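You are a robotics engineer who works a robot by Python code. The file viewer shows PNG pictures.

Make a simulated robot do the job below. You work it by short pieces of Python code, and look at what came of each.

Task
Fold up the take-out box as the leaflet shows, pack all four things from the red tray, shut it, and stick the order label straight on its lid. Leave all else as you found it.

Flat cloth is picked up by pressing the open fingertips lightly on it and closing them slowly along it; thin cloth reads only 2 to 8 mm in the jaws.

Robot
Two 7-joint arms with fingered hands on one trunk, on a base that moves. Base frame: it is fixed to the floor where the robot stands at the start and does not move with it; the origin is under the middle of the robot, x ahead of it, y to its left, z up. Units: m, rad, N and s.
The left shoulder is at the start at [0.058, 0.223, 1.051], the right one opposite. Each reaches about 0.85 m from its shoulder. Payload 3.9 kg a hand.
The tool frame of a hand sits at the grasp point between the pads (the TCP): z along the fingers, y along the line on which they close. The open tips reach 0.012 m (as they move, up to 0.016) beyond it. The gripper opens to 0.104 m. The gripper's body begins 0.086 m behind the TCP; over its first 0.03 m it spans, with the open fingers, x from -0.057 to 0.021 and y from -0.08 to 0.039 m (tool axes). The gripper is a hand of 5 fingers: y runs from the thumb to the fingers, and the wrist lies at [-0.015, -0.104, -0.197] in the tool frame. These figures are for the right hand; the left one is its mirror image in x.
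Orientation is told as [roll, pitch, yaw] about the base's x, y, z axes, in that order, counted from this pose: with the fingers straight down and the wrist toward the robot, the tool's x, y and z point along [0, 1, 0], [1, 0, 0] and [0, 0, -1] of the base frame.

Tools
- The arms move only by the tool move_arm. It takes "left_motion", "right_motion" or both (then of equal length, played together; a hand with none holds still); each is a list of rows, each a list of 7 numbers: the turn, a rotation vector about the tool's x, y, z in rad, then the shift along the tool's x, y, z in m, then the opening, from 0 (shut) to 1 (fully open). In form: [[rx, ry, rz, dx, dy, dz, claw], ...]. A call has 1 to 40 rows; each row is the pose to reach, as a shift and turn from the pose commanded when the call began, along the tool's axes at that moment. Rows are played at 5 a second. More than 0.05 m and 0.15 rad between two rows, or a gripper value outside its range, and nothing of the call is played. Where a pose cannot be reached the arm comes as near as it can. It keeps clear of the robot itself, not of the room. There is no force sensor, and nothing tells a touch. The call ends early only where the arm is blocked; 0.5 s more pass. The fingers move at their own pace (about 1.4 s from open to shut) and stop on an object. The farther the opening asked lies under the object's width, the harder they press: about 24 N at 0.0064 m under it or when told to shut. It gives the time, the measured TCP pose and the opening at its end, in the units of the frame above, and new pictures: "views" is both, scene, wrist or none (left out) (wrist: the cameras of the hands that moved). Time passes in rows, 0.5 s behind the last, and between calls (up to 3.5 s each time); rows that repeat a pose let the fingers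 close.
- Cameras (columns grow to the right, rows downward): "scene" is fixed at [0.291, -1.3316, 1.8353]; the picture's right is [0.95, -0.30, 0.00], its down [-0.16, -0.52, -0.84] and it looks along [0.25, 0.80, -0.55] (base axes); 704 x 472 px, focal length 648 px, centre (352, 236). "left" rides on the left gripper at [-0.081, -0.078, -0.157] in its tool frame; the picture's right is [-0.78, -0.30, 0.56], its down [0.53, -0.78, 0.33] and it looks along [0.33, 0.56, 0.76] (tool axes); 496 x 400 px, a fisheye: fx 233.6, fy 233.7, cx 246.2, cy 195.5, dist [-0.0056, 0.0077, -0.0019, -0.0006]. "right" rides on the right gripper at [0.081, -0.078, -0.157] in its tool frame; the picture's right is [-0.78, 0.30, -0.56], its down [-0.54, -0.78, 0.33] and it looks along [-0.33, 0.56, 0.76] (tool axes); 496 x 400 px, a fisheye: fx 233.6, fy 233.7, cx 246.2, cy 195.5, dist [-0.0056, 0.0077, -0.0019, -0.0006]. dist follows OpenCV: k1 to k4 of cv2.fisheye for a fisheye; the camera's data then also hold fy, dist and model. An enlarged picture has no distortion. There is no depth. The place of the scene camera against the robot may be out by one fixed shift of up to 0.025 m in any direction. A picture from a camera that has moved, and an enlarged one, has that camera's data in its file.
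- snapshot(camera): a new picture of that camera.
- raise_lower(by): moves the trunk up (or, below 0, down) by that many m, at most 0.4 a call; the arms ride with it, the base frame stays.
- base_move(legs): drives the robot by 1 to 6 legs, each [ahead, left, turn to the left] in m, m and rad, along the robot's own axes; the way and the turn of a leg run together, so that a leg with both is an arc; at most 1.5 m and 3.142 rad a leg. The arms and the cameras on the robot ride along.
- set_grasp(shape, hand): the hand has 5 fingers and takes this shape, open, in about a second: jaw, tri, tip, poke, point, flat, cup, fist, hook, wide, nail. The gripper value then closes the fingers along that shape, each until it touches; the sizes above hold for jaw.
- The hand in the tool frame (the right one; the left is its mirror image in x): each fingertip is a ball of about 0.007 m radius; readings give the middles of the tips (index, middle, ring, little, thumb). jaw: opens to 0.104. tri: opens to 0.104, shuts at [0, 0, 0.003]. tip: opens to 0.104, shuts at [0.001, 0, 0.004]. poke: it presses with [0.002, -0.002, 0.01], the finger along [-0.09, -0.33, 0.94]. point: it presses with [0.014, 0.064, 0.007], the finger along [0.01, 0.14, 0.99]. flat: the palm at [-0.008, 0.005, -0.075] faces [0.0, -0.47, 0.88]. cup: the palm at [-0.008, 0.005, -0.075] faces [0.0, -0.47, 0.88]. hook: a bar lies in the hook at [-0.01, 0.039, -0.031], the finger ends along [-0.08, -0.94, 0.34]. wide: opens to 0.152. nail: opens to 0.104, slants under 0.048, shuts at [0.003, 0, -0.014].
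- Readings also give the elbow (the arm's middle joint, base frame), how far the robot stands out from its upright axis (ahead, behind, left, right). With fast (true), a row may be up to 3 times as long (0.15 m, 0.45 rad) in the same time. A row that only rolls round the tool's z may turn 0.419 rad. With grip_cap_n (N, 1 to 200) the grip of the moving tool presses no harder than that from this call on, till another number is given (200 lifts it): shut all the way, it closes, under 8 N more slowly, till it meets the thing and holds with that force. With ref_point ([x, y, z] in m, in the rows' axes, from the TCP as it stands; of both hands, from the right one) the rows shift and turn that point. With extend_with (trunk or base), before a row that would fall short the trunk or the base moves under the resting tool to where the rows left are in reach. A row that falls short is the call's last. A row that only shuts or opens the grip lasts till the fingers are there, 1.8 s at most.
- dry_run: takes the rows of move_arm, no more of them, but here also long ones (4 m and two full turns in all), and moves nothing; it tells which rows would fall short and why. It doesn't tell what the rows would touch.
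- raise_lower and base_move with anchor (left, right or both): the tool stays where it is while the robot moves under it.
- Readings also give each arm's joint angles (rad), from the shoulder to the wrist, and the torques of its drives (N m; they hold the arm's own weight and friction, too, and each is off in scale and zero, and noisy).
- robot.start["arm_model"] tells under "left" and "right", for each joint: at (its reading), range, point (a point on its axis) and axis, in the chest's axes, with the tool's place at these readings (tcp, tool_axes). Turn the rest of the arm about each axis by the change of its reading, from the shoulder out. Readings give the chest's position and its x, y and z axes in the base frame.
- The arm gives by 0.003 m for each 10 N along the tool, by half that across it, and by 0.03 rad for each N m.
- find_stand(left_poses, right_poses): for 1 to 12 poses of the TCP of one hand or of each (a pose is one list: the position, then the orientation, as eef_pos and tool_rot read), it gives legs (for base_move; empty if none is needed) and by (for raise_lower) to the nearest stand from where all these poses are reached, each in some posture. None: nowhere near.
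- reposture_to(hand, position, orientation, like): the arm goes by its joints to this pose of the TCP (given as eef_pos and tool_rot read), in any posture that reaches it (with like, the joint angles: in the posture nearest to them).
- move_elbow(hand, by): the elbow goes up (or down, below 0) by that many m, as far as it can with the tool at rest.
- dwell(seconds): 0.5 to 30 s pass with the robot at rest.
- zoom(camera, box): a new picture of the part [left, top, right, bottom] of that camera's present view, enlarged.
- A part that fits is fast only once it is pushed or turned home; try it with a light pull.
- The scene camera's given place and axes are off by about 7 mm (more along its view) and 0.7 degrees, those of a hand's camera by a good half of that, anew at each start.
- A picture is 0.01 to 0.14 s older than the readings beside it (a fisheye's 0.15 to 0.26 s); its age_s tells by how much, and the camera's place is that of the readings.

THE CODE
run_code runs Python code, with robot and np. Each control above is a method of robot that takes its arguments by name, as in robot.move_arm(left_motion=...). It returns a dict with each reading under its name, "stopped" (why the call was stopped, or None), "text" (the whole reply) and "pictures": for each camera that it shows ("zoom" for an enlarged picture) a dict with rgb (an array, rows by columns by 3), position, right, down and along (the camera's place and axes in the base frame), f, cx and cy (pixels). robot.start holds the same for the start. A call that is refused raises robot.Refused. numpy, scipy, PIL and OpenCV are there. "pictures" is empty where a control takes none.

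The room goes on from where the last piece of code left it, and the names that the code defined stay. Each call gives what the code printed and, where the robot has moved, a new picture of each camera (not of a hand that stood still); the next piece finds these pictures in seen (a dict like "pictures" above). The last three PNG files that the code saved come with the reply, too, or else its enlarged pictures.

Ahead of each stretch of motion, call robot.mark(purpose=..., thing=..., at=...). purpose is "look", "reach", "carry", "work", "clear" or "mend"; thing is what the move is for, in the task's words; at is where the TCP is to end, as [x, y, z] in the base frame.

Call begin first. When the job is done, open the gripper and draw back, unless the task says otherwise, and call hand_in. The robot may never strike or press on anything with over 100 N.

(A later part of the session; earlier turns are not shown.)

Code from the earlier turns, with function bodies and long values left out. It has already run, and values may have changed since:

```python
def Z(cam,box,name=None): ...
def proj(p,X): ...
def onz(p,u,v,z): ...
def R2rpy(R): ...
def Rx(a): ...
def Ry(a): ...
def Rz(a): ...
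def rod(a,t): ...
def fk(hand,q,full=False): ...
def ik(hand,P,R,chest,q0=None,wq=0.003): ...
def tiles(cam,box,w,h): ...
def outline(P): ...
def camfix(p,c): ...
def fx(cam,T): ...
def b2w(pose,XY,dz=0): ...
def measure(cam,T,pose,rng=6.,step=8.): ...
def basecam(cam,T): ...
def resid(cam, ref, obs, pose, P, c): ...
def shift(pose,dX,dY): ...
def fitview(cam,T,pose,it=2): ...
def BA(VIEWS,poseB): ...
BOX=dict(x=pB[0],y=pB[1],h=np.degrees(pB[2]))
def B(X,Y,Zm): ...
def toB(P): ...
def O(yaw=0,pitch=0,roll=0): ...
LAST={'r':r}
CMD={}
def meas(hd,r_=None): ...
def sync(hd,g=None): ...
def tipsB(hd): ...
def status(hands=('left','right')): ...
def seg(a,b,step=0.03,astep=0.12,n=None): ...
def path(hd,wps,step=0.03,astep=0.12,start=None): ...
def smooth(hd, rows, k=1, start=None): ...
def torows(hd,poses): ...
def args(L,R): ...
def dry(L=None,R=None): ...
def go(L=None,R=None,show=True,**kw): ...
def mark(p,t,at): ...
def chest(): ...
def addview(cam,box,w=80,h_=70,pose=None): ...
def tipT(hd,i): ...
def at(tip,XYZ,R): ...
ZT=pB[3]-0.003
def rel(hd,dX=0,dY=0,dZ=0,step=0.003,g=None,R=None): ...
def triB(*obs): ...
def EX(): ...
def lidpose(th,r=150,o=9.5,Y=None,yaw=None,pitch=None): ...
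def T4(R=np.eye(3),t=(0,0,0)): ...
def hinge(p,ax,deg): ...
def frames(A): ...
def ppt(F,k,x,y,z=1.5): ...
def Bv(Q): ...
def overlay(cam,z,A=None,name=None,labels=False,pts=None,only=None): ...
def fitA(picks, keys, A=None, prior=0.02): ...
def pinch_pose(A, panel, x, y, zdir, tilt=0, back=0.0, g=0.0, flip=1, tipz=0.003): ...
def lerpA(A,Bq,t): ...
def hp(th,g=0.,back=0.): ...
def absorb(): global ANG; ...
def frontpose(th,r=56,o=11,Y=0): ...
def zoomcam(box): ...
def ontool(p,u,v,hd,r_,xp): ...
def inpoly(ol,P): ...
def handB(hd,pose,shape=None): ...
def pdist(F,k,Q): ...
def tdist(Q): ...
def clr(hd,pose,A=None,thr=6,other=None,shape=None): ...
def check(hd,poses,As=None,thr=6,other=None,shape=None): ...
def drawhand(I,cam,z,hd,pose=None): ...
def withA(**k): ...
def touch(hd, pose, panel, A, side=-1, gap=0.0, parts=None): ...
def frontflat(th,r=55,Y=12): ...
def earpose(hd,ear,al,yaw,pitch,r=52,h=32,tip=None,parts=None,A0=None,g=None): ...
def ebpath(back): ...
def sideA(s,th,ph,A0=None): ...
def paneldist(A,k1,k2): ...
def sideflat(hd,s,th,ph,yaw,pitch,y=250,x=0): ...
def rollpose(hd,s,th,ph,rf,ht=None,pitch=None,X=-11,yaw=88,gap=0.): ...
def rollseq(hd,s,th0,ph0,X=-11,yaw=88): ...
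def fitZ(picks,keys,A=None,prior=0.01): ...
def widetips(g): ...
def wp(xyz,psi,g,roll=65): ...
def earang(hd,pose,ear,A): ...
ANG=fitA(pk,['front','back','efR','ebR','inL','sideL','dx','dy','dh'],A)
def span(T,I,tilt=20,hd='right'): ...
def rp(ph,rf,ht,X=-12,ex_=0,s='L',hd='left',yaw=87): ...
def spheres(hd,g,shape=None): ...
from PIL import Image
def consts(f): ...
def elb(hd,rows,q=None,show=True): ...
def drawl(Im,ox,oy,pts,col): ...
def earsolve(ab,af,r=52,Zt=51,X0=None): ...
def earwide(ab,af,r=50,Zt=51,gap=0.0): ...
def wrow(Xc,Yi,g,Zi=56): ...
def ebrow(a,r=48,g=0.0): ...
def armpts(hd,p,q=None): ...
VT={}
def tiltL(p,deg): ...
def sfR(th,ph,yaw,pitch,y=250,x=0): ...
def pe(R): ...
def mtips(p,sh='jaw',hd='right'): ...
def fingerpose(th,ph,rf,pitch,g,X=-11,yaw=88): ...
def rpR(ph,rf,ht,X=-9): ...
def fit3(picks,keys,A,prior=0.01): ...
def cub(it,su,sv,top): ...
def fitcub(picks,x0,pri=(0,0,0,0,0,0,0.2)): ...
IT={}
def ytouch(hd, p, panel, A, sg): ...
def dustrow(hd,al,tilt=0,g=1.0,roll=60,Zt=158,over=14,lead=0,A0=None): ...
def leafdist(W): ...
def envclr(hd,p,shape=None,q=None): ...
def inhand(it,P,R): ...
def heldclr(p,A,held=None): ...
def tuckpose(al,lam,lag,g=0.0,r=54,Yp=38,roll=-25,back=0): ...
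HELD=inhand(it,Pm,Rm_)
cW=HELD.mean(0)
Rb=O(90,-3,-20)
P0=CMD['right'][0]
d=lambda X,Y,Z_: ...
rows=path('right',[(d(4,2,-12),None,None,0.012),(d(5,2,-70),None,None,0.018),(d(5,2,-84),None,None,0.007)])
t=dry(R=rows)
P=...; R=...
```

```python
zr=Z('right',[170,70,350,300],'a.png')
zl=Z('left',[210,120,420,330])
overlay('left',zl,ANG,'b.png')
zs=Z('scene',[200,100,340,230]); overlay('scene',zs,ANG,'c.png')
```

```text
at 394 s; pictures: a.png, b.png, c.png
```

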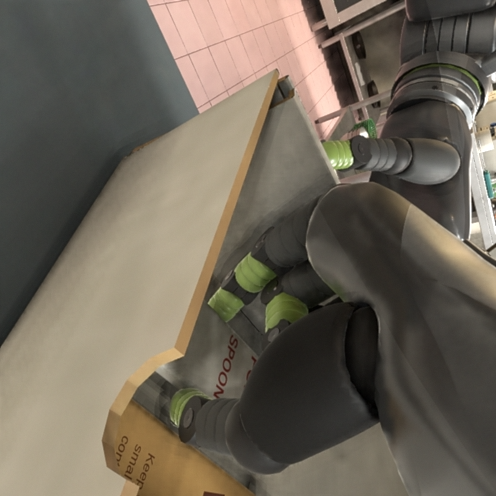

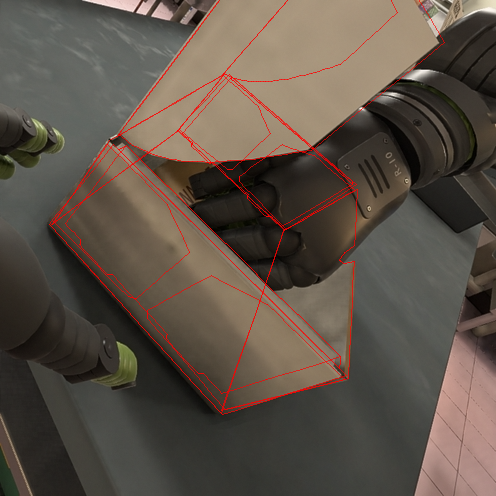

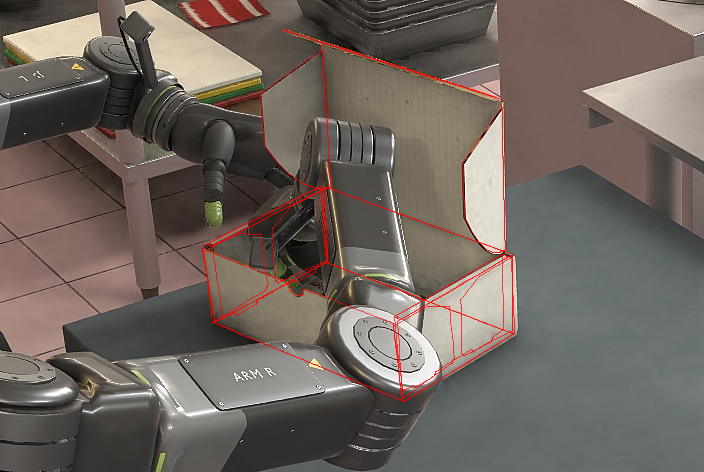

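```python
print(IT); print(list(VT.keys()))
zt=Z('scene',[325,200,425,290],'a.png')
ks=list(VT.keys())
ims=[Image.fromarray(VT[k]['rgb']).resize((480,400)) for k in ks[-6:]]
W=Image.new('RGB',(480*3,800))
for i,im in enumerate(ims): W.paste(im,((i%3)*480,(i//3)*400))
W.save('b.png')
```

```text
{'fork': array([  0.778 ,   0.1425,  23.2   , 130.5   ,  37.7   ,  21.8   ,
        14.3   ]), 'syrup': array([7.855e-01, 5.100e-02, 9.200e+00, 5.300e+01, 3.930e+01, 2.430e+01,
       1.430e+01]), 'butter': array([ 0.86987283,  0.19846307, 31.2546199 , 43.27103161, 33.87824479,
       17.98372194, 10.44941738]), 'waffle': array([ 0.9895,  0.171 , 18.3   , 98.5   , 95.5   , 29.    , 14.3   ])}
['r_fork', 'r_syr', 'r_waf', 'l_tray', 'r_but', 'r_fork2', 's_tray', 'l_tray2', 'l_tray3', 'r_h1', 'r_h2', 'r_g', 'r_f3']
at 396 s; pictures: a.png, b.png
```

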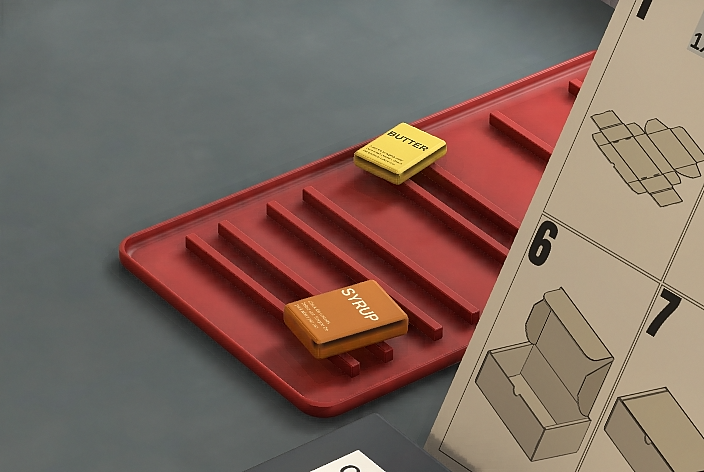

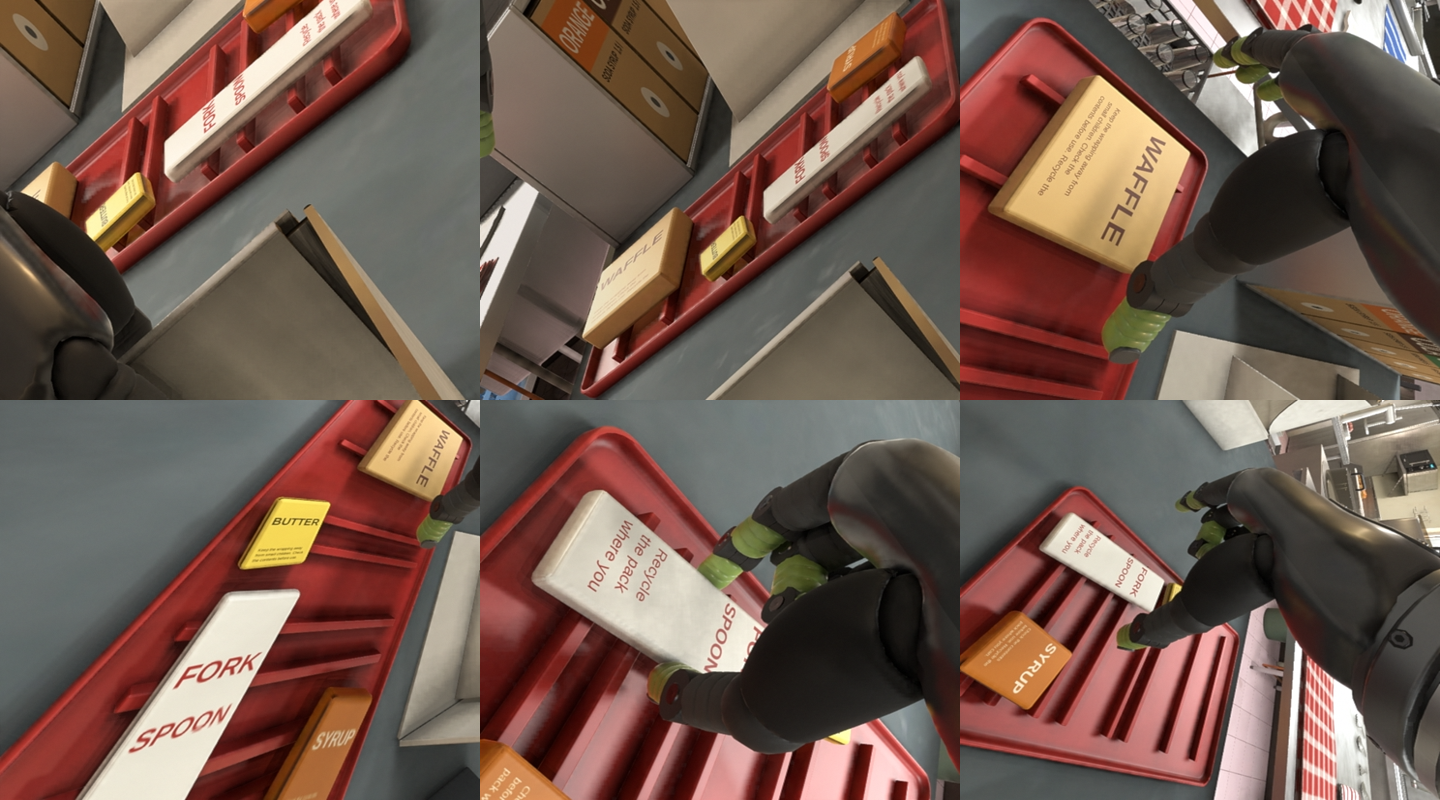

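```python
bt=IT['butter'].copy(); bt[5]=22;bt[6]=14.3
# refit the butter with the fresh scene zoom and stored views
VT['s_t2']=zt
for k in ('s_t2','r_but','r_h2','l_tray3'):
    cam={'r':'right','s':'scene','l':'left'}[k[0]]; p=fx(cam,VT[k])
    im=Image.fromarray(VT[k]['rgb']).convert('RGB'); from PIL import ImageDraw; dr=ImageDraw.Draw(im)
    for it,col in ((IT['butter'],'cyan'),(bt,'blue')):
        c=[tuple(proj(p,cub(it,a,b_,1))) for a,b_ in [(-1,1),(1,1),(1,-1),(-1,-1),(-1,1)]]; dr.line(c,fill=col)
    c=proj(p,cub(bt,0,0,1)); im.crop((c[0]-80,c[1]-80,c[0]+80,c[1]+80)).resize((480,480),Image.LANCZOS).save('t_%s.png'%k)
W=Image.new('RGB',(960,960))
for i,k in enumerate(('s_t2','r_but','r_h2','l_tray3')): W.paste(Image.open('t_%s.png'%k),((i%2)*480,(i//2)*480))
W.save('a.png')
import os
for k in ('s_t2','r_but','r_h2','l_tray3'): os.remove('t_%s.png'%k)
P0=CMD['right'][0]; b0=toB(P0); print(b0)
bc=toB(cub(IT['butter'],0,0,1)); print(bc)
Rbu=O(-4.7,0,0)
rowsA=[(P0,Rb,0.42)]
rowsB=path('right',[(B(b0[0],b0[1],30),None,None,0.008),(B(b0[0]-3,b0[1]-2,90),None,None,0.025)],start=rowsA[-1])
rowsC=path('right',[(B(-30,30,125),O(85,-3,-20),0.45),(B(-75,-60,135),O(65,-3,-15),0.5),(B(-70,-200,130),O(35,0,-8),0.55),(B(-15,-390,100),O(0,0,0),0.62),(B(bc[0],bc[1],62),Rbu,0.62)],step=0.04,start=rowsB[-1])
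rowsC=smooth('right',rowsC,2,start=rowsB[-1])
rows=rowsA+rowsB+rowsC; print(len(rows))
check('right',rows,None,10)
q=None
for i,p in enumerate(rows[5::2]):
    o,q=envclr('right',p,q=q); print(toB(p[0]).round(0),o)
dry(R=rows)
```

```text
[ 1.06103228 62.90483145 14.44907862]
[   5.9893671  -442.05401062   17.98372194]
24
0 [ 1. 63. 14.] {'floor': 'thumb_tip -1, index_tip -1, middle_tip 4', 'efL': 'middle 6', 'ebL': 'middle 7, ring 7', 'sideL': 'middle 7, ring 9', 'rimL': 'middle 2, ring 4, index 10', 'inL': 'middle 0, ring 2, ring_tip 6', 'table': 'thumb_tip 2, index_tip 2, middle_tip 7'}
1 [ 1. 63. 22.] {'floor': 'thumb_tip 7, index_tip 7', 'efL': 'middle 6', 'ebL': 'ring 7, middle 7', 'sideL': 'middle 7, ring 9', 'rimL': 'middle 1, ring 3, index 9', 'inL': 'middle 0, ring 2, ring_tip 6', 'table': 'thumb_tip 10, index_tip 10'}
2 [ 1. 63. 30.] {'efL': 'middle 8', 'ebL': 'middle 7, ring 8', 'sideL': 'middle 7, ring 9', 'rimL': 'middle 1, ring 2, index 9', 'inL': 'middle 0, ring 2, ring_tip 6'}
3 [ 0. 62. 50.] {'sideL': 'middle 9', 'rimL': 'middle 2, ring 4, index 9', 'inL': 'middle 2, ring 4, ring_tip 7'}
4 [-1. 62. 70.] {'rimL': 'middle 6, middle_tip 8, ring_tip 9', 'inL': 'middle 6, middle_tip 7, ring_tip 9'}
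[-2. 61. 90.] {'leaf': ('wrist', 532), 'forearm': 329, 'label': 282, 'elbow': [-261.0, -262.0, 197.0], 'err': 0.0, 'margin': 0.37}
[-30.  25. 120.] {'leaf': ('wrist', 505), 'forearm': 289, 'label': 239, 'elbow': [-266.0, -309.0, 199.0], 'err': 0.0, 'margin': 0.52}
[-59. -30. 131.] {'leaf': ('wrist', 468), 'forearm': 251, 'label': 187, 'elbow': [-282.0, -361.0, 196.0], 'err': 0.0, 'margin': 0.68}
[-73. -88. 134.] {'leaf': ('wrist', 431), 'forearm': 228, 'label': 146, 'elbow': [-302.0, -402.0, 194.0], 'err': 0.0, 'margin': 0.67}
[ -72. -144.  132.] {'leaf': ('wrist', 393), 'forearm': 218, 'label': 116, 'elbow': [-321.0, -433.0, 194.0], 'err': 0.0, 'margin': 0.62}
[ -67. -201.  128.] {'leaf': ('wrist', 352), 'forearm': 216, 'label': 92, 'elbow': [-341.0, -458.0, 194.0], 'err': 0.0, 'margin': 0.58}
[ -52. -263.  120.] {'leaf': ('wrist', 300), 'forearm': 218, 'label': 73, 'elbow': [-362.0, -480.0, 192.0], 'err': 0.0, 'margin': 0.59}
[ -33. -327.  110.] {'leaf': ('wrist', 245), 'forearm': 207, 'label': 62, 'elbow': [-379.0, -494.0, 191.0], 'err': 0.0, 'margin': 0.63}
[ -15. -388.   95.] {'leaf': ('wrist', 189), 'forearm': 176, 'label': 56, 'elbow': [-387.0, -501.0, 189.0], 'err': 0.0, 'margin': 0.67}
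[   6. -442.   62.] {'leaf': ('wrist', 137), 'forearm': 131, 'label': 53, 'elbow': [-388.0, -499.0, 182.0], 'err': 0.0, 'margin': 0.77}
every row is in reach
right fingertips at the last pose, as now bent (base frame): [[0.89, 0.208, 0.848], [0.873, 0.187, 0.911], [0.879, 0.171, 0.917], [0.884, 0.161, 0.923], [0.848, 0.181, 0.849]]
at 398 s; pictures: scene, a.png
```

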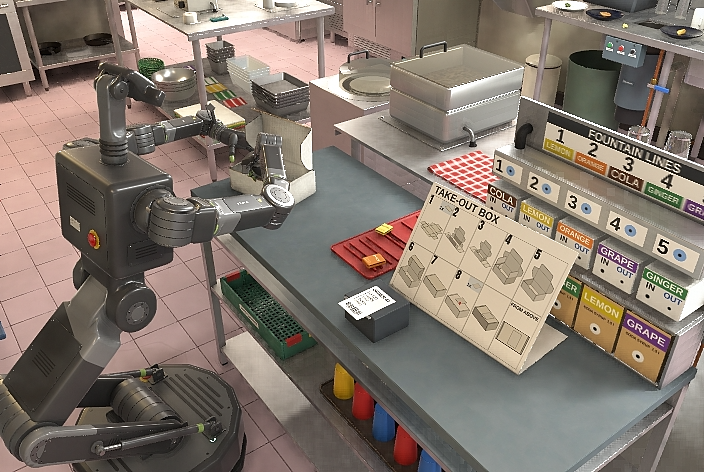

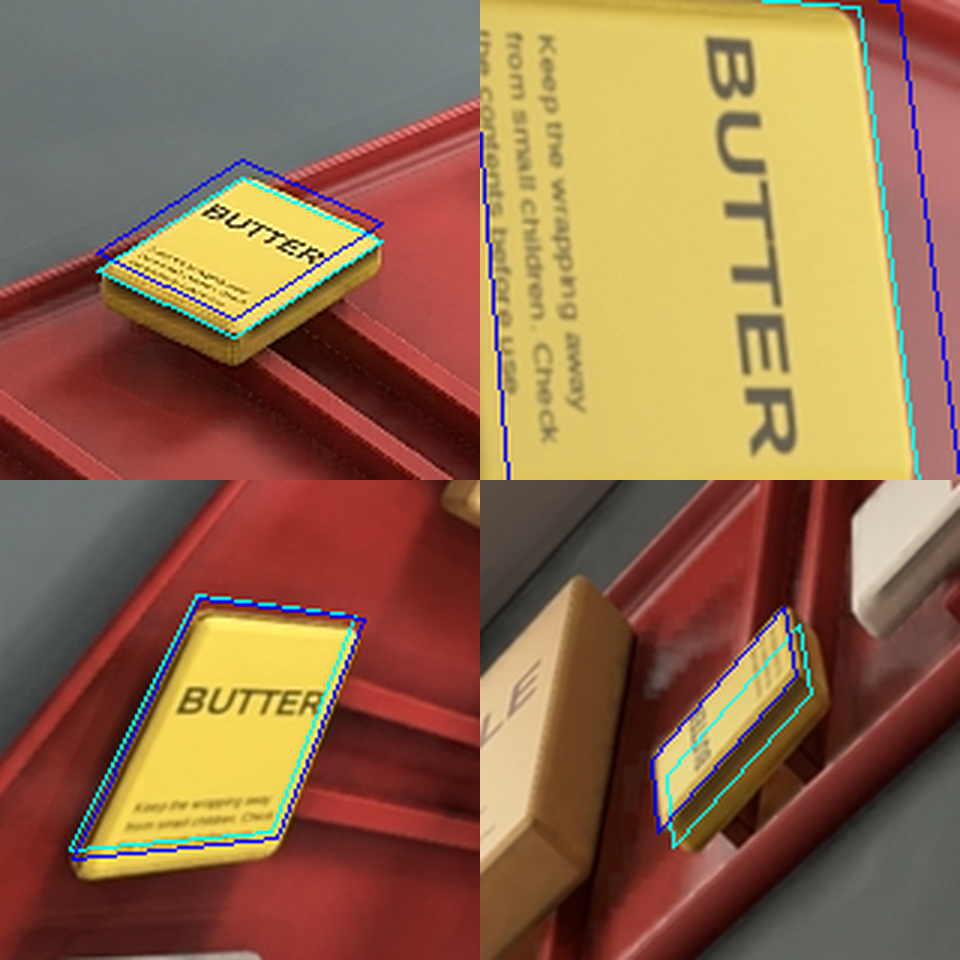

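```python
mark('clear','cutlery pack',rowsB[-1][0])
go(R=rowsA+rowsB,show=True)
if not LAST['r']['stopped']:
    mark('reach','butter',rowsC[-1][0])
    go(R=rowsC)
```

```text
t 402.4 stopped None
right tcp [-3.6 59.1 89.6] err [-1.7 -1.8 -0.4] rot err [ 0.1  0.1 -0. ] w 0.0428 q [ 1.51 -0.01 -1.11  1.11  1.37 -1.12 -0.83]
   index [-2.  87.8 86.9] middle [-11.2  52.8 136.9] thumb [-2.5 29.2 85. ] tq [17.58, -0.58, 6.45, 2.24, 0.15, 0.86, 0.09]
t 406.7 stopped None
right tcp [   3.6 -445.7   63.8] err [-2.4 -3.7  1.8] rot err [-0.   0.2 -0.1] w 0.0656 q [ 1.37  0.84 -0.95  1.34  1.03 -1.22  0.35]
   index [  42.1 -449.6   59.8] middle [  -0.7 -454.5  111.2] thumb [ -36.  -442.8   60.1] tq [15.31, 4.36, 6.89, 1.58, -0.36, 0.86, 0.04]
at 407 s; pictures: scene, right
```

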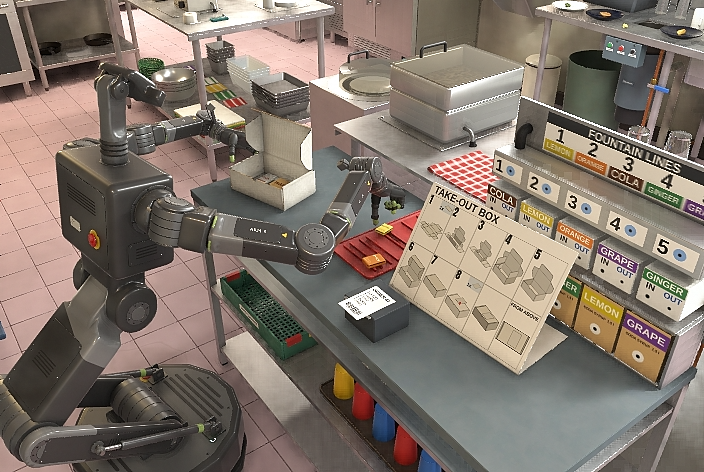

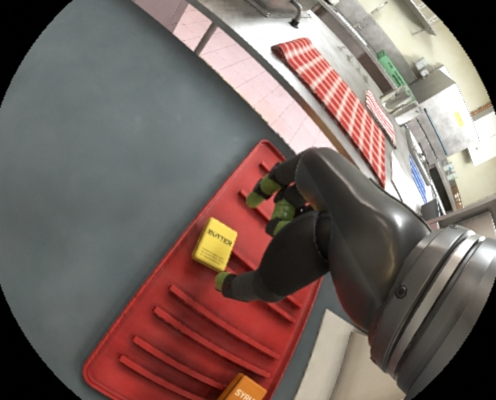

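```python
VT['r_b2']=Z('right',[175,200,255,285],'a.png')
zs=Z('scene',[220,130,330,220],'b.png')
VT['s_b3']=Z('scene',[350,195,420,245],'c.png')
```

```text
at 410 s; pictures: a.png, b.png, c.png
```

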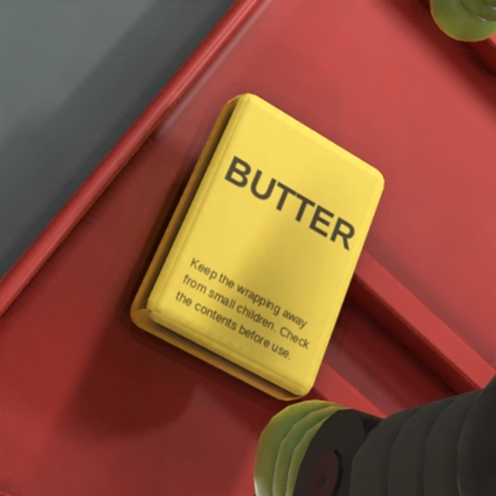

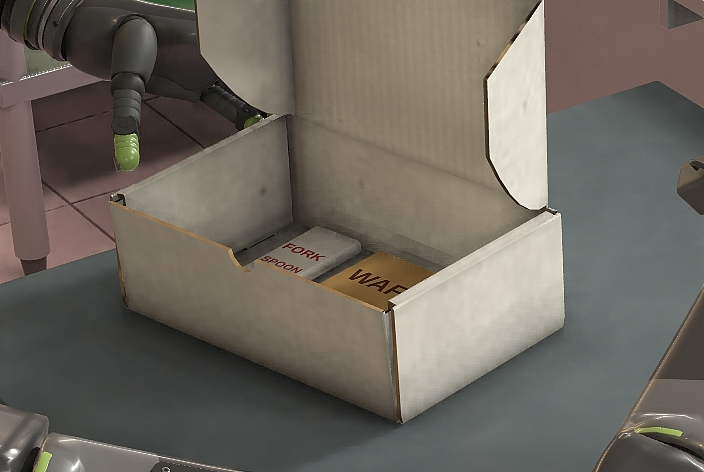

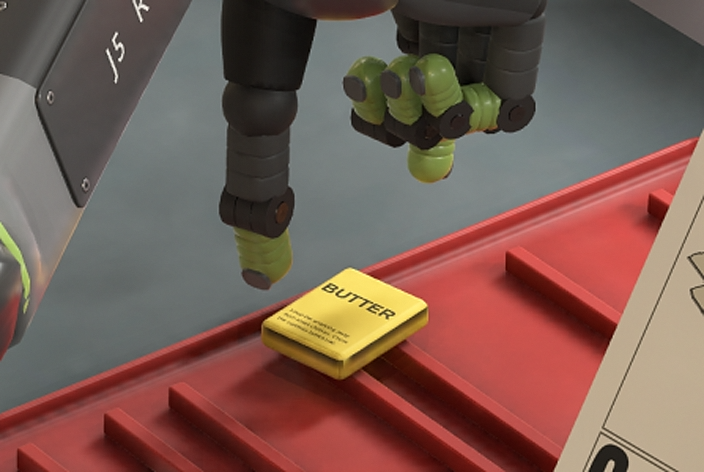

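```python
pk=[('r_b2',241,90,1,1,1),('r_b2',388,173,1,-1,1),('r_b2',309,396,-1,-1,1),('r_b2',144,313,-1,1,1),('r_b2',129,322,-1,1,0),
    ('s_b3',349,266,1,1,1),('s_b3',430,305,1,-1,1),('s_b3',342,362,-1,-1,1),('s_b3',260,322,-1,1,1),('s_b3',340,381,-1,-1,0),('s_b3',261,342,-1,1,0)]
x0=IT['butter'].copy();x0[:2]*=1000;x0[5]=22;x0[6]=14.3
b1=fitcub(pk,x0,(0,0,0,0,0,0,0))
b2=fitcub(pk[:5],x0,(0,0,0,0,0,1,1))
p=fx('scene',VT['s_b3']); P,R=meas('right'); T=P+np.array(LAST['r']['right_fingertips'])@R.T; print(proj(p,T).round(0))
p=fx('right',VT['r_b2']); print(proj(p,T).round(0))
```

```text
[ 0.869  0.195 31.746 43.906 32.813 20.383 13.314] BOX [   4. -444.    0.] res [0.7 0.3 0.3 0.1 0.5 0.4 0.5 0.3 0.5 0.5 0.4]
[ 0.868  0.196 32.405 43.307 32.655 21.922 14.378] BOX [   3. -444.    0.] res [0.3 0.4 0.3 0.3 0.4]
[[432. 160.]
 [372.  79.]
 [405.  77.]
 [434.  74.]
 [270. 259.]]
[[476.   1.]
 [683. 174.]
 [812. 242.]
 [927. 297.]
 [317. 456.]]
at 410 s; pictures: none, as the robot has not moved
```

```python
IT['butter']=np.r_[(b1[:5]+b2[:5])/2,21.5,14.1]
Rbu=O(-4,0,0)
rows=path('right',[(B(6,-440.5,30),Rbu,0.62,0.016),(B(6,-440.5,19.7),Rbu,0.62,0.006)])
rows+= [rows[-1],(rows[-1][0],Rbu,0.3),(rows[-1][0],Rbu,0.3),(rows[-1][0],Rbu,0.3)]
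t=dry(R=rows)
if t.startswith('every'):
    mark('reach','butter',rows[-1][0])
    go(R=rows,grip_cap_n=8)
    Z('right',[175,170,295,290],'a.png'); Z('scene',[350,195,420,245],'c.png')
```

```text
every row is in reach
right fingertips at the last pose, as now bent (base frame): [[0.902, 0.218, 0.806], [0.87, 0.187, 0.857], [0.876, 0.172, 0.865], [0.882, 0.161, 0.872], [0.835, 0.176, 0.807]]
t 416.5 stopped None
right tcp [   3.9 -442.8   20. ] err [-2.1 -2.3  0.3] rot err [-0.   0.1 -0.3] w 0.0412 q [ 1.3   0.83 -0.96  1.33  1.   -1.14  0.35]
   index [  29.2 -443.7   15.1] middle [-3.000e-01 -4.519e+02  7.950e+01] thumb [ -26.  -440.5   18.2] tq [16.45, 4.32, 6.81, 1.68, -0.45, 0.73, 0.03]
at 418 s; pictures: scene, right, a.png, c.png
```

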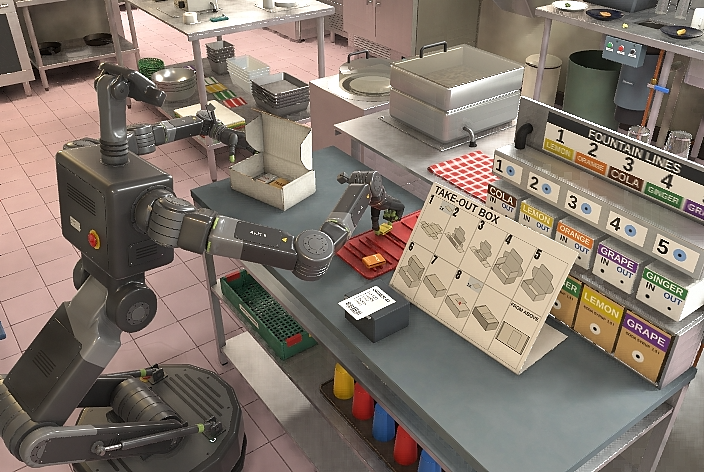

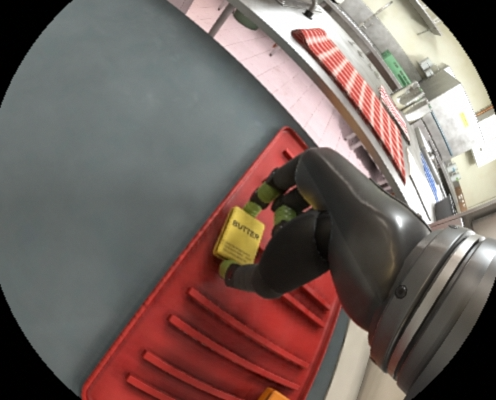

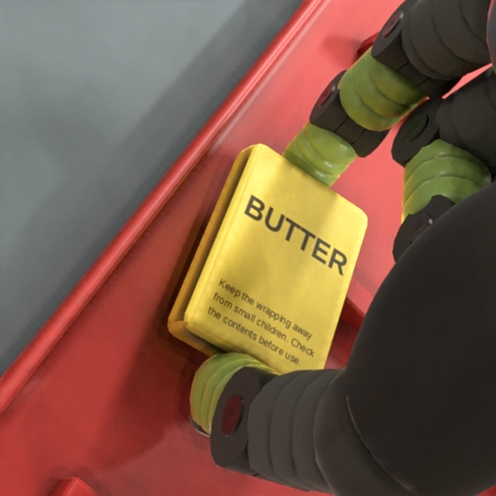

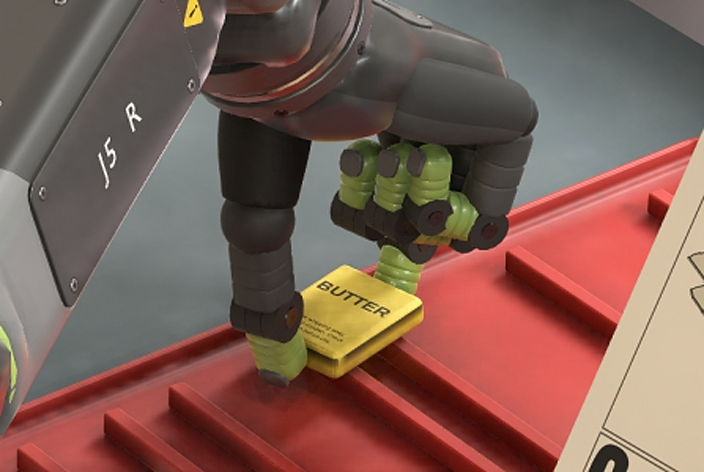

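```python
P,R=meas('right'); it=IT['butter'].copy(); HELD=inhand(it,P,R)
Rp=O(0,0,0)
rowsA=path('right',[(B(6,-440.5,40),None,None,0.01)])
rowsB=path('right',[(B(0,-425,85),O(-3,0,0)),(B(-50,-280,125),Rp),(B(-62,-150,125),Rp),(B(-55,-50,122),Rp),(B(-15,-5,112),Rp),(B(6,2,85),Rp)],step=0.04,start=rowsA[-1])
rowsB=smooth('right',rowsB,2,start=rowsA[-1])
rowsC=path('right',[(B(6,2,45),Rp,None,0.02),(B(6,2,31),Rp,None,0.007)],start=rowsB[-1])
rows=rowsA+rowsB+rowsC; print(len(rows))
check('right',rows,None,14)
for p in rows: 
    h=heldclr(p,ANG)
    if h: print(toB(p[0]).round(0),h)
dry(R=rows)
```

```text
23
0 [   6. -441.   26.] {'table': 'middle_tip 14'}
every row is in reach
right fingertips at the last pose, as now bent (base frame): [[0.63, 0.57, 0.817], [0.612, 0.546, 0.88], [0.62, 0.532, 0.886], [0.626, 0.522, 0.892], [0.585, 0.538, 0.818]]
at 420 s; pictures: scene
```

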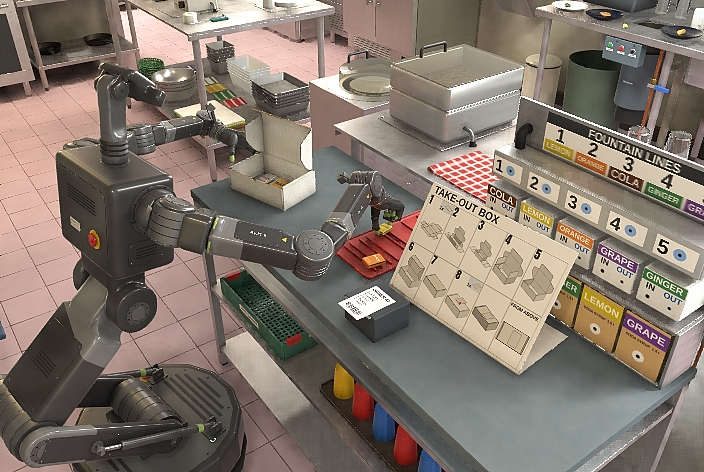

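```python
mark('carry','butter',rows[-1][0])
go(R=rows)
Z('right',[150,150,330,330],'a.png'); zl=Z('left',[210,120,420,330],'b.png')
```

```text
t 426.8 stopped None
right tcp [ 4.2  1.  32.8] err [-1.8 -1.   1.8] rot err [ 0.2 -0.2 -0.2] w 0.0406 q [ 1.46 -0.01 -1.26  1.26  0.64 -1.44  1.04]
   index [30.7  0.9 29.2] middle [ 0.3 -8.3 92.2] thumb [-25.6   1.5  29.7] tq [16.44, -0.41, 6.01, 1.63, -0.69, 0.29, -0.03]
at 428 s; pictures: scene, right, a.png, b.png
```

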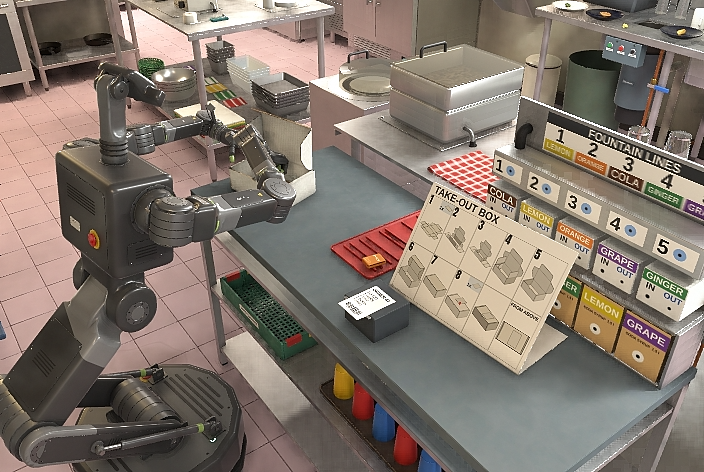

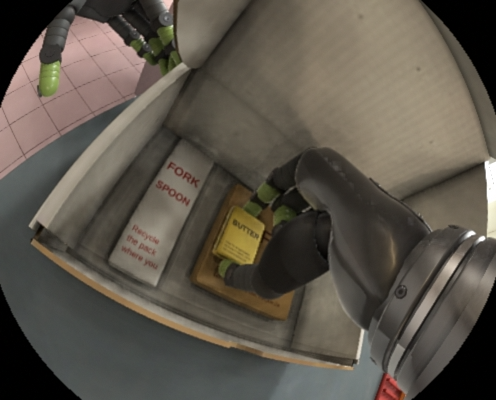

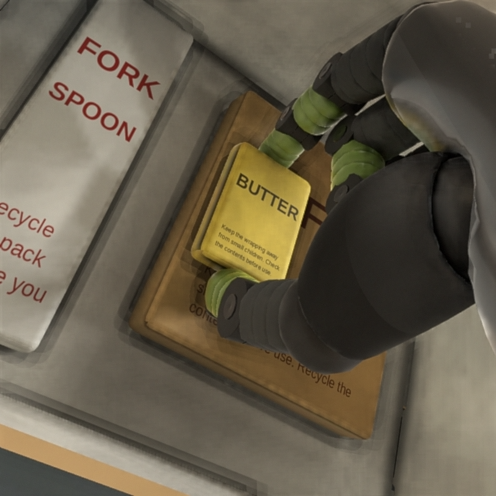

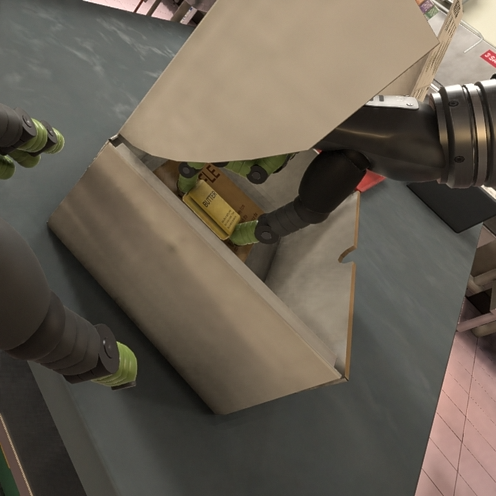

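```python
VT['s_s']=Z('scene',[345,240,400,280],'a.png')
p=fx('scene',VT['s_t2']); sy=IT['syrup']; h=np.radians(sy[2]); U=np.array([[np.cos(h),np.sin(h)],[-np.sin(h),np.cos(h)]])
for nm,(a,b_) in dict(r1=((190,237),(354,364)),r2=((223,225),(388,349)),r3=((272,204),(437,329)),r4=((308,189),(474,314))).items():
    print(nm,[(U@(onz(p,*x,ZT+0.0143)[:2]-sy[:2])*1000).round(1) for x in (a,b_)])
Image.fromarray(VT['r_f3']['rgb']).resize((900,900)).save('b.png')
Image.fromarray(VT['r_syr']['rgb']).resize((900,900)).save('c.png')
```

```text
r1 [array([-35.3, 109.7]), array([-10.3, -33.6])]
r2 [array([-14. , 112.2]), array([ 11.7, -29.9])]
r3 [array([ 19.4, 118.8]), array([ 43.1, -25.7])]
r4 [array([ 44.1, 123.3]), array([ 67.2, -22.5])]
at 430 s; pictures: a.png, b.png, c.png
```

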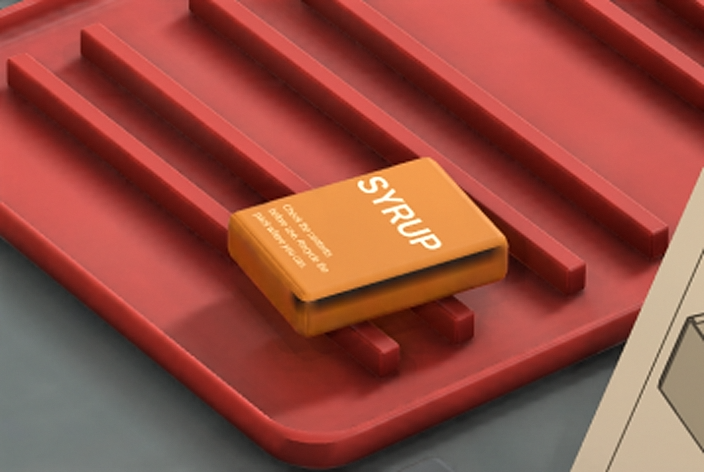

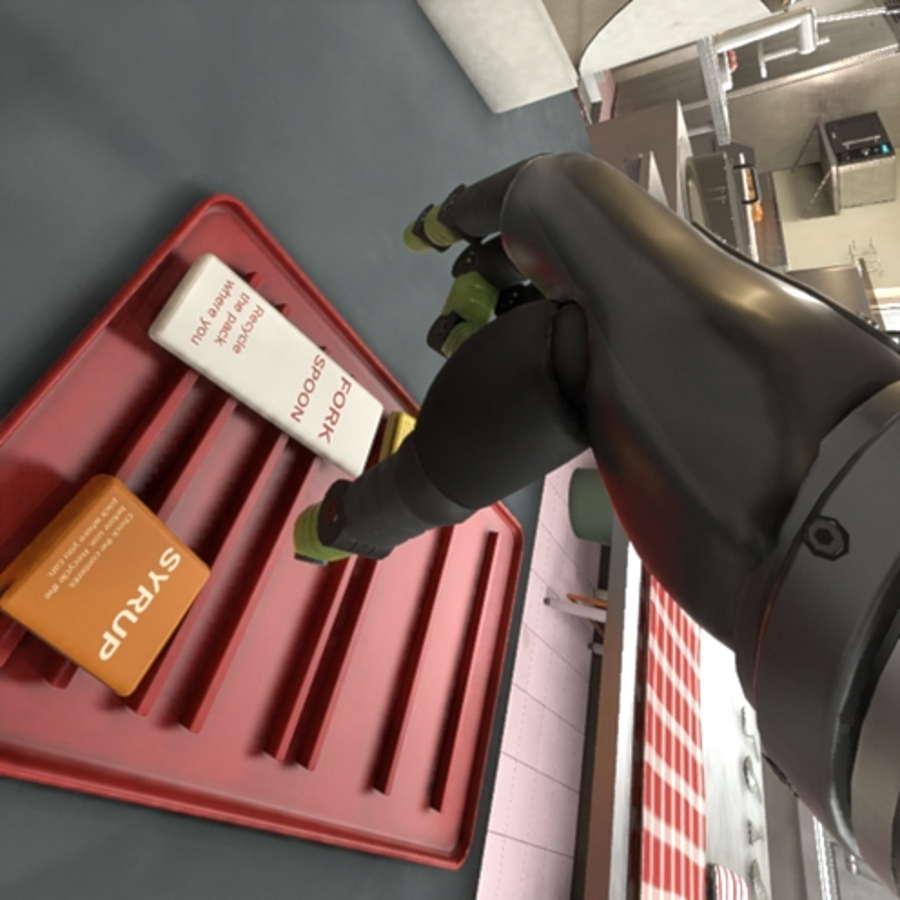

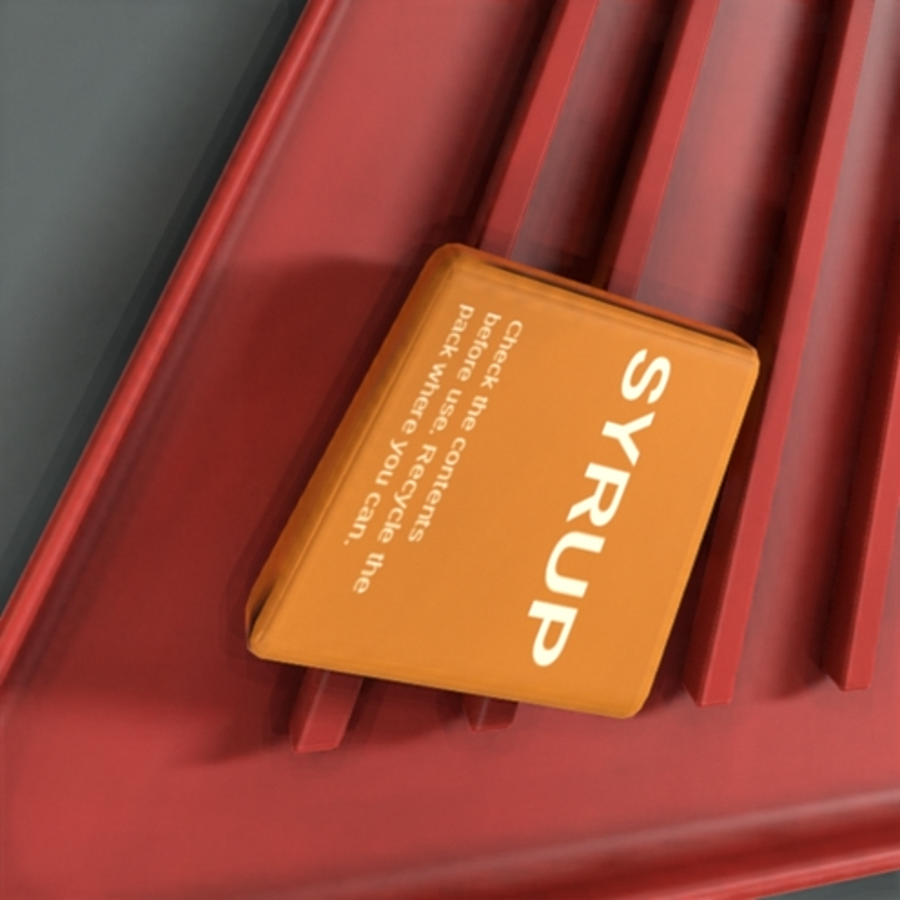

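```python
sc=toB(cub(IT['syrup'],0,0,1)); print(sc)
for roll,pit in ((-15,0),(-20,0),(-25,0),(-20,-10),(-20,10)):
    Rsy=O(-27,pit,roll); o,q=envclr('right',(B(sc[0],sc[1],25),Rsy,0.7)); print(roll,pit,o,q.round(2))
Rsy=O(-27,0,-20)
P0=CMD['right'][0]; b0=toB(P0)
rows0=path('right',[(B(b0[0],b0[1],27.5),None,None,0.004)])
rowsA=[(rows0[-1][0],Rp,0.55)]
rowsB=path('right',[(B(b0[0],b0[1],45),None,None,0.01),(B(b0[0]-3,b0[1]-2,90),None,None,0.025)],start=rowsA[-1])
rowsC=path('right',[(B(-30,-20,118),O(0,0,0),0.57),(B(-70,-90,125),O(-3,0,-3),0.6),(B(-100,-250,120),O(-12,0,-10),0.65),(B(-135,-450,95),O(-25,0,-19),0.7),(B(sc[0]+2,sc[1]+3,62),Rsy,0.7)],step=0.04,start=rowsB[-1])
rowsC=smooth('right',rowsC,2,start=rowsB[-1])
rows=rows0+rowsA+rowsB+rowsC; print(len(rows))
check('right',rows,None,12)
q=None
for i,p in enumerate(rowsC[1::2]+rowsC[-1:]):
    o,q=envclr('right',p,q=q); print(toB(p[0]).round(0),o)
dry(R=rows)
```

```text
[-148.88034375 -511.90745841   24.3       ]
-15 0 {'leaf': ('little', 43), 'forearm': 174, 'label': 70, 'elbow': [-499.0, -562.0, 218.0], 'err': 0.1, 'margin': 0.59} [ 1.34  1.22 -1.23  1.88  0.76 -1.42  0.94]
-20 0 {'leaf': ('little_tip', 46), 'forearm': 183, 'label': 68, 'elbow': [-486.0, -558.0, 215.0], 'err': 0.1, 'margin': 0.51} [ 1.36  1.18 -1.25  1.88  0.71 -1.5   0.92]
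-25 0 {'leaf': ('little_tip', 48), 'forearm': 189, 'label': 66, 'elbow': [-473.0, -553.0, 212.0], 'err': 0.1, 'margin': 0.43} [ 1.37  1.13 -1.28  1.87  0.65 -1.57  0.91]
-20 -10 {'leaf': ('little_tip', 44), 'forearm': 199, 'label': 70, 'elbow': [-503.0, -562.0, 214.0], 'err': 0.1, 'margin': 0.52} [ 1.31  1.23 -1.29  1.99  0.51 -1.45  1.09]
-20 10 {'leaf': ('little_tip', 48), 'forearm': 162, 'label': 64, 'elbow': [-465.0, -550.0, 213.0], 'err': 0.1, 'margin': 0.43} [ 1.39  1.11 -1.21  1.74  0.86 -1.57  0.77]
24
0 [ 6.  2. 27.] {'floor': 'middle_tip 12'}
1 [ 6.  2. 27.] {'floor': 'middle_tip 12'}
[-29. -25. 114.] {'leaf': ('palm', 547), 'forearm': 305, 'label': 258, 'elbow': [-261.0, -294.0, 211.0], 'err': 0.0, 'margin': 0.37}
[-56. -67. 122.] {'leaf': ('palm', 503), 'forearm': 274, 'label': 222, 'elbow': [-269.0, -332.0, 210.0], 'err': 0.0, 'margin': 0.27}
[ -76. -123.  124.] {'leaf': ('little_tip', 447), 'forearm': 245, 'label': 181, 'elbow': [-284.0, -374.0, 208.0], 'err': 0.0, 'margin': 0.2}
[ -88. -186.  122.] {'leaf': ('little_tip', 380), 'forearm': 224, 'label': 139, 'elbow': [-306.0, -417.0, 207.0], 'err': 0.0, 'margin': 0.16}
[-100. -250.  119.] {'leaf': ('little_tip', 313), 'forearm': 218, 'label': 102, 'elbow': [-335.0, -457.0, 208.0], 'err': 0.0, 'margin': 0.15}
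[-112. -317.  112.] {'leaf': ('little_tip', 244), 'forearm': 228, 'label': 75, 'elbow': [-370.0, -492.0, 209.0], 'err': 0.0, 'margin': 0.16}
[-123. -383.  103.] {'leaf': ('little_tip', 175), 'forearm': 239, 'label': 64, 'elbow': [-406.0, -520.0, 212.0], 'err': 0.0, 'margin': 0.2}
[-135. -449.   90.] {'leaf': ('little_tip', 107), 'forearm': 231, 'label': 67, 'elbow': [-444.0, -541.0, 214.0], 'err': 0.0, 'margin': 0.27}
[-147. -509.   62.] {'leaf': ('little_tip', 45), 'forearm': 197, 'label': 74, 'elbow': [-481.0, -556.0, 215.0], 'err': 0.0, 'margin': 0.41}
[-147. -509.   62.] {'leaf': ('little_tip', 45), 'forearm': 197, 'label': 74, 'elbow': [-481.0, -556.0, 215.0], 'err': 0.0, 'margin': 0.41}
every row is in reach
right fingertips at the last pose, as now bent (base frame): [[0.811, 0.055, 0.848], [0.78, 0.063, 0.91], [0.781, 0.049, 0.923], [0.781, 0.041, 0.931], [0.756, 0.047, 0.849]]
at 432 s; pictures: scene
```

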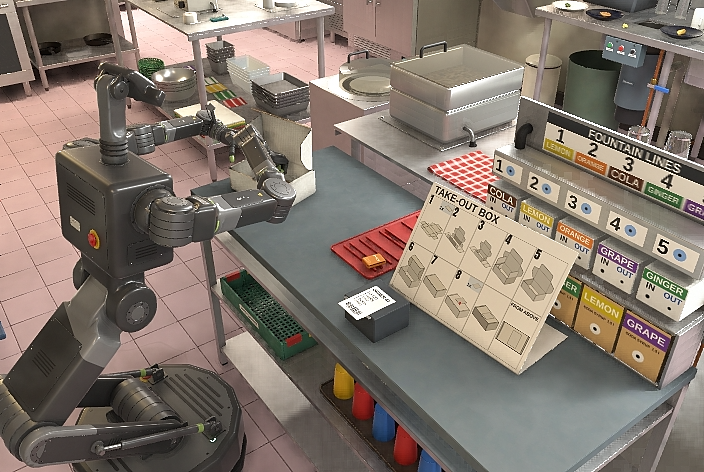

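```python
Rsy=O(-27,0,-15)
rowsC=path('right',[(B(-30,-20,118),O(0,0,0),0.57),(B(-70,-90,122),O(-3,0,-2),0.6),(B(-95,-250,112),O(-12,0,-6),0.65),(B(-132,-450,90),O(-25,0,-13),0.68),(B(sc[0]+2,sc[1]+3,58),Rsy,0.68)],step=0.04,start=rowsB[-1])
rowsC=smooth('right',rowsC,2,start=rowsB[-1])
check('right',rowsC,None,12)
t=dry(R=rows0+rowsA+rowsB+rowsC)
if t.startswith('every'):
    mark('carry','butter',rows0[-1][0]); go(R=rows0+rowsA,show=False)
    mark('reach','syrup',rowsC[-1][0]); go(R=rowsB+rowsC)
    VT['r_s2']=Z('right',[165,195,270,300],'a.png'); VT['s_s2']=Z('scene',[345,230,410,280],'b.png'); Z('scene',[220,130,330,220],'c.png')
```

```text
every row is in reach
right fingertips at the last pose, as now bent (base frame): [[0.811, 0.055, 0.844], [0.781, 0.058, 0.907], [0.782, 0.043, 0.918], [0.782, 0.034, 0.926], [0.757, 0.046, 0.845]]
t 442.6 stopped None
right tcp [-150.  -511.7   58.6] err [-3.1 -2.8  0.6] rot err [-0.1 -0.   0.1] w 0.0734 q [ 1.34  1.21 -1.11  1.9   0.8  -1.51  0.88]
   index [-112.  -532.2   54.8] middle [-152.  -506.7  105.7] thumb [-188.5 -492.6   55.7] tq [11.04, 4.65, 7.41, 0.48, -0.92, 0.17, 0.09]
at 445 s; pictures: scene, right, a.png, b.png, c.png
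```

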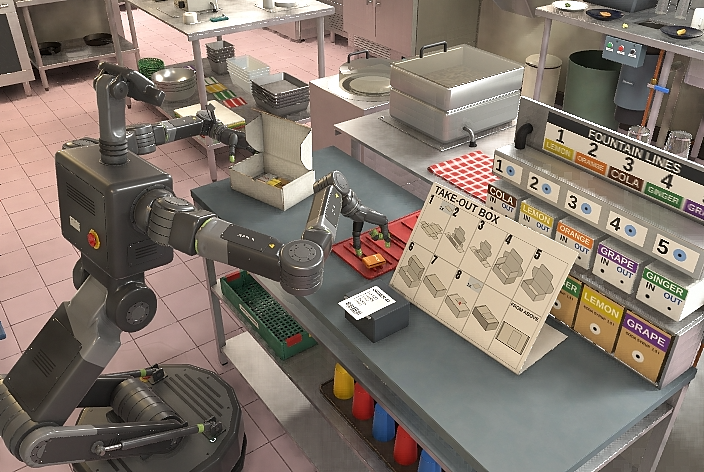

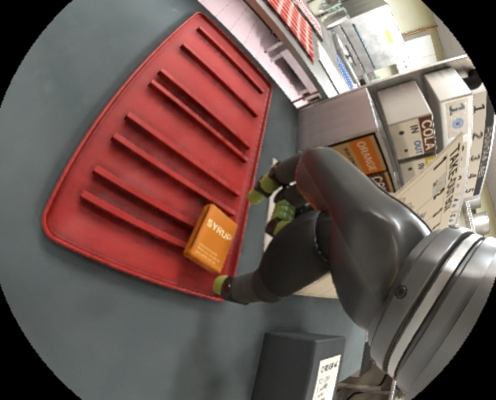

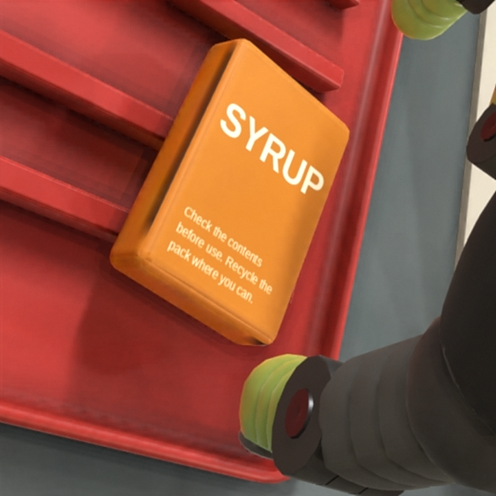

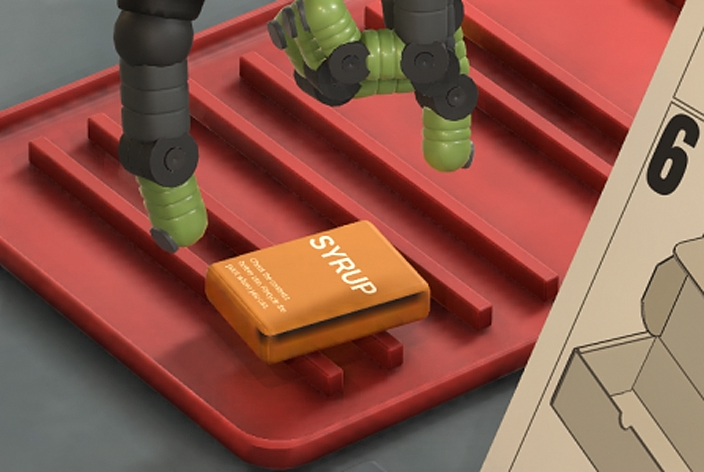

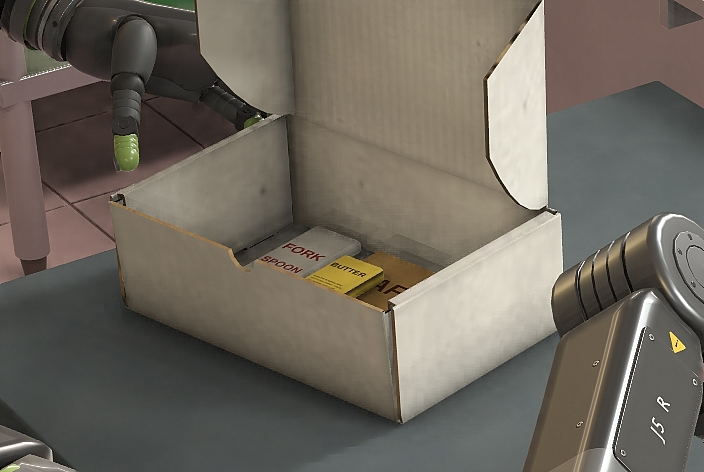

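```python
pk=[('r_s2',243,37,1,1,1),('r_s2',351,128,1,-1,1),('r_s2',275,344,-1,-1,1),('r_s2',140,257,-1,1,1),('r_s2',108,262,-1,1,0),('r_s2',213,43,1,1,0),
    ('s_s2',366,218,1,1,1),('s_s2',432,288,1,-1,1),('s_s2',266,337,-1,-1,1),('s_s2',205,263,-1,1,1),('s_s2',266,364,-1,-1,0),('s_s2',431,317,1,-1,0),('s_s2',205,292,-1,1,0)]
x0=IT['syrup'].copy();x0[:2]*=1000
b1=fitcub(pk,x0,(0,0,0,0,0,0,0))
b2=fitcub(pk[:6],x0,(0,0,0,0,0,0,1))
p=fx('scene',VT['s_s2']); P,R=meas('right'); T=P+np.array(LAST['r']['right_fingertips'])@R.T; print(proj(p,T).round(0))
p=fx('right',VT['r_s2']); print(proj(p,T).round(0))
VT['r_lab1']=Z('right',[245,310,365,400],'a.png')
VT['s_lab1']=Z('scene',[330,275,420,350],'b.png')
```

```text
[7.8700e-01 5.0000e-02 9.4120e+00 5.3494e+01 3.9213e+01 2.3133e+01
 1.3036e+01] BOX [-148. -514.    0.] res [0.8 0.7 0.2 0.1 0.9 0.6 0.3 0.6 0.2 1.  0.3 0.6 0.8]
[7.8600e-01 5.2000e-02 9.6860e+00 5.2718e+01 3.8106e+01 2.4814e+01
 1.4303e+01] BOX [-148. -512.    0.] res [0.3 0.2 0.2 0.5 0.4 0.2]
[[442. 153.]
 [292.  38.]
 [305.  29.]
 [317.  14.]
 [175. 224.]]
[[424.  15.]
 [576. 176.]
 [680. 232.]
 [772. 267.]
 [287. 411.]]
at 447 s; pictures: a.png, b.png
```

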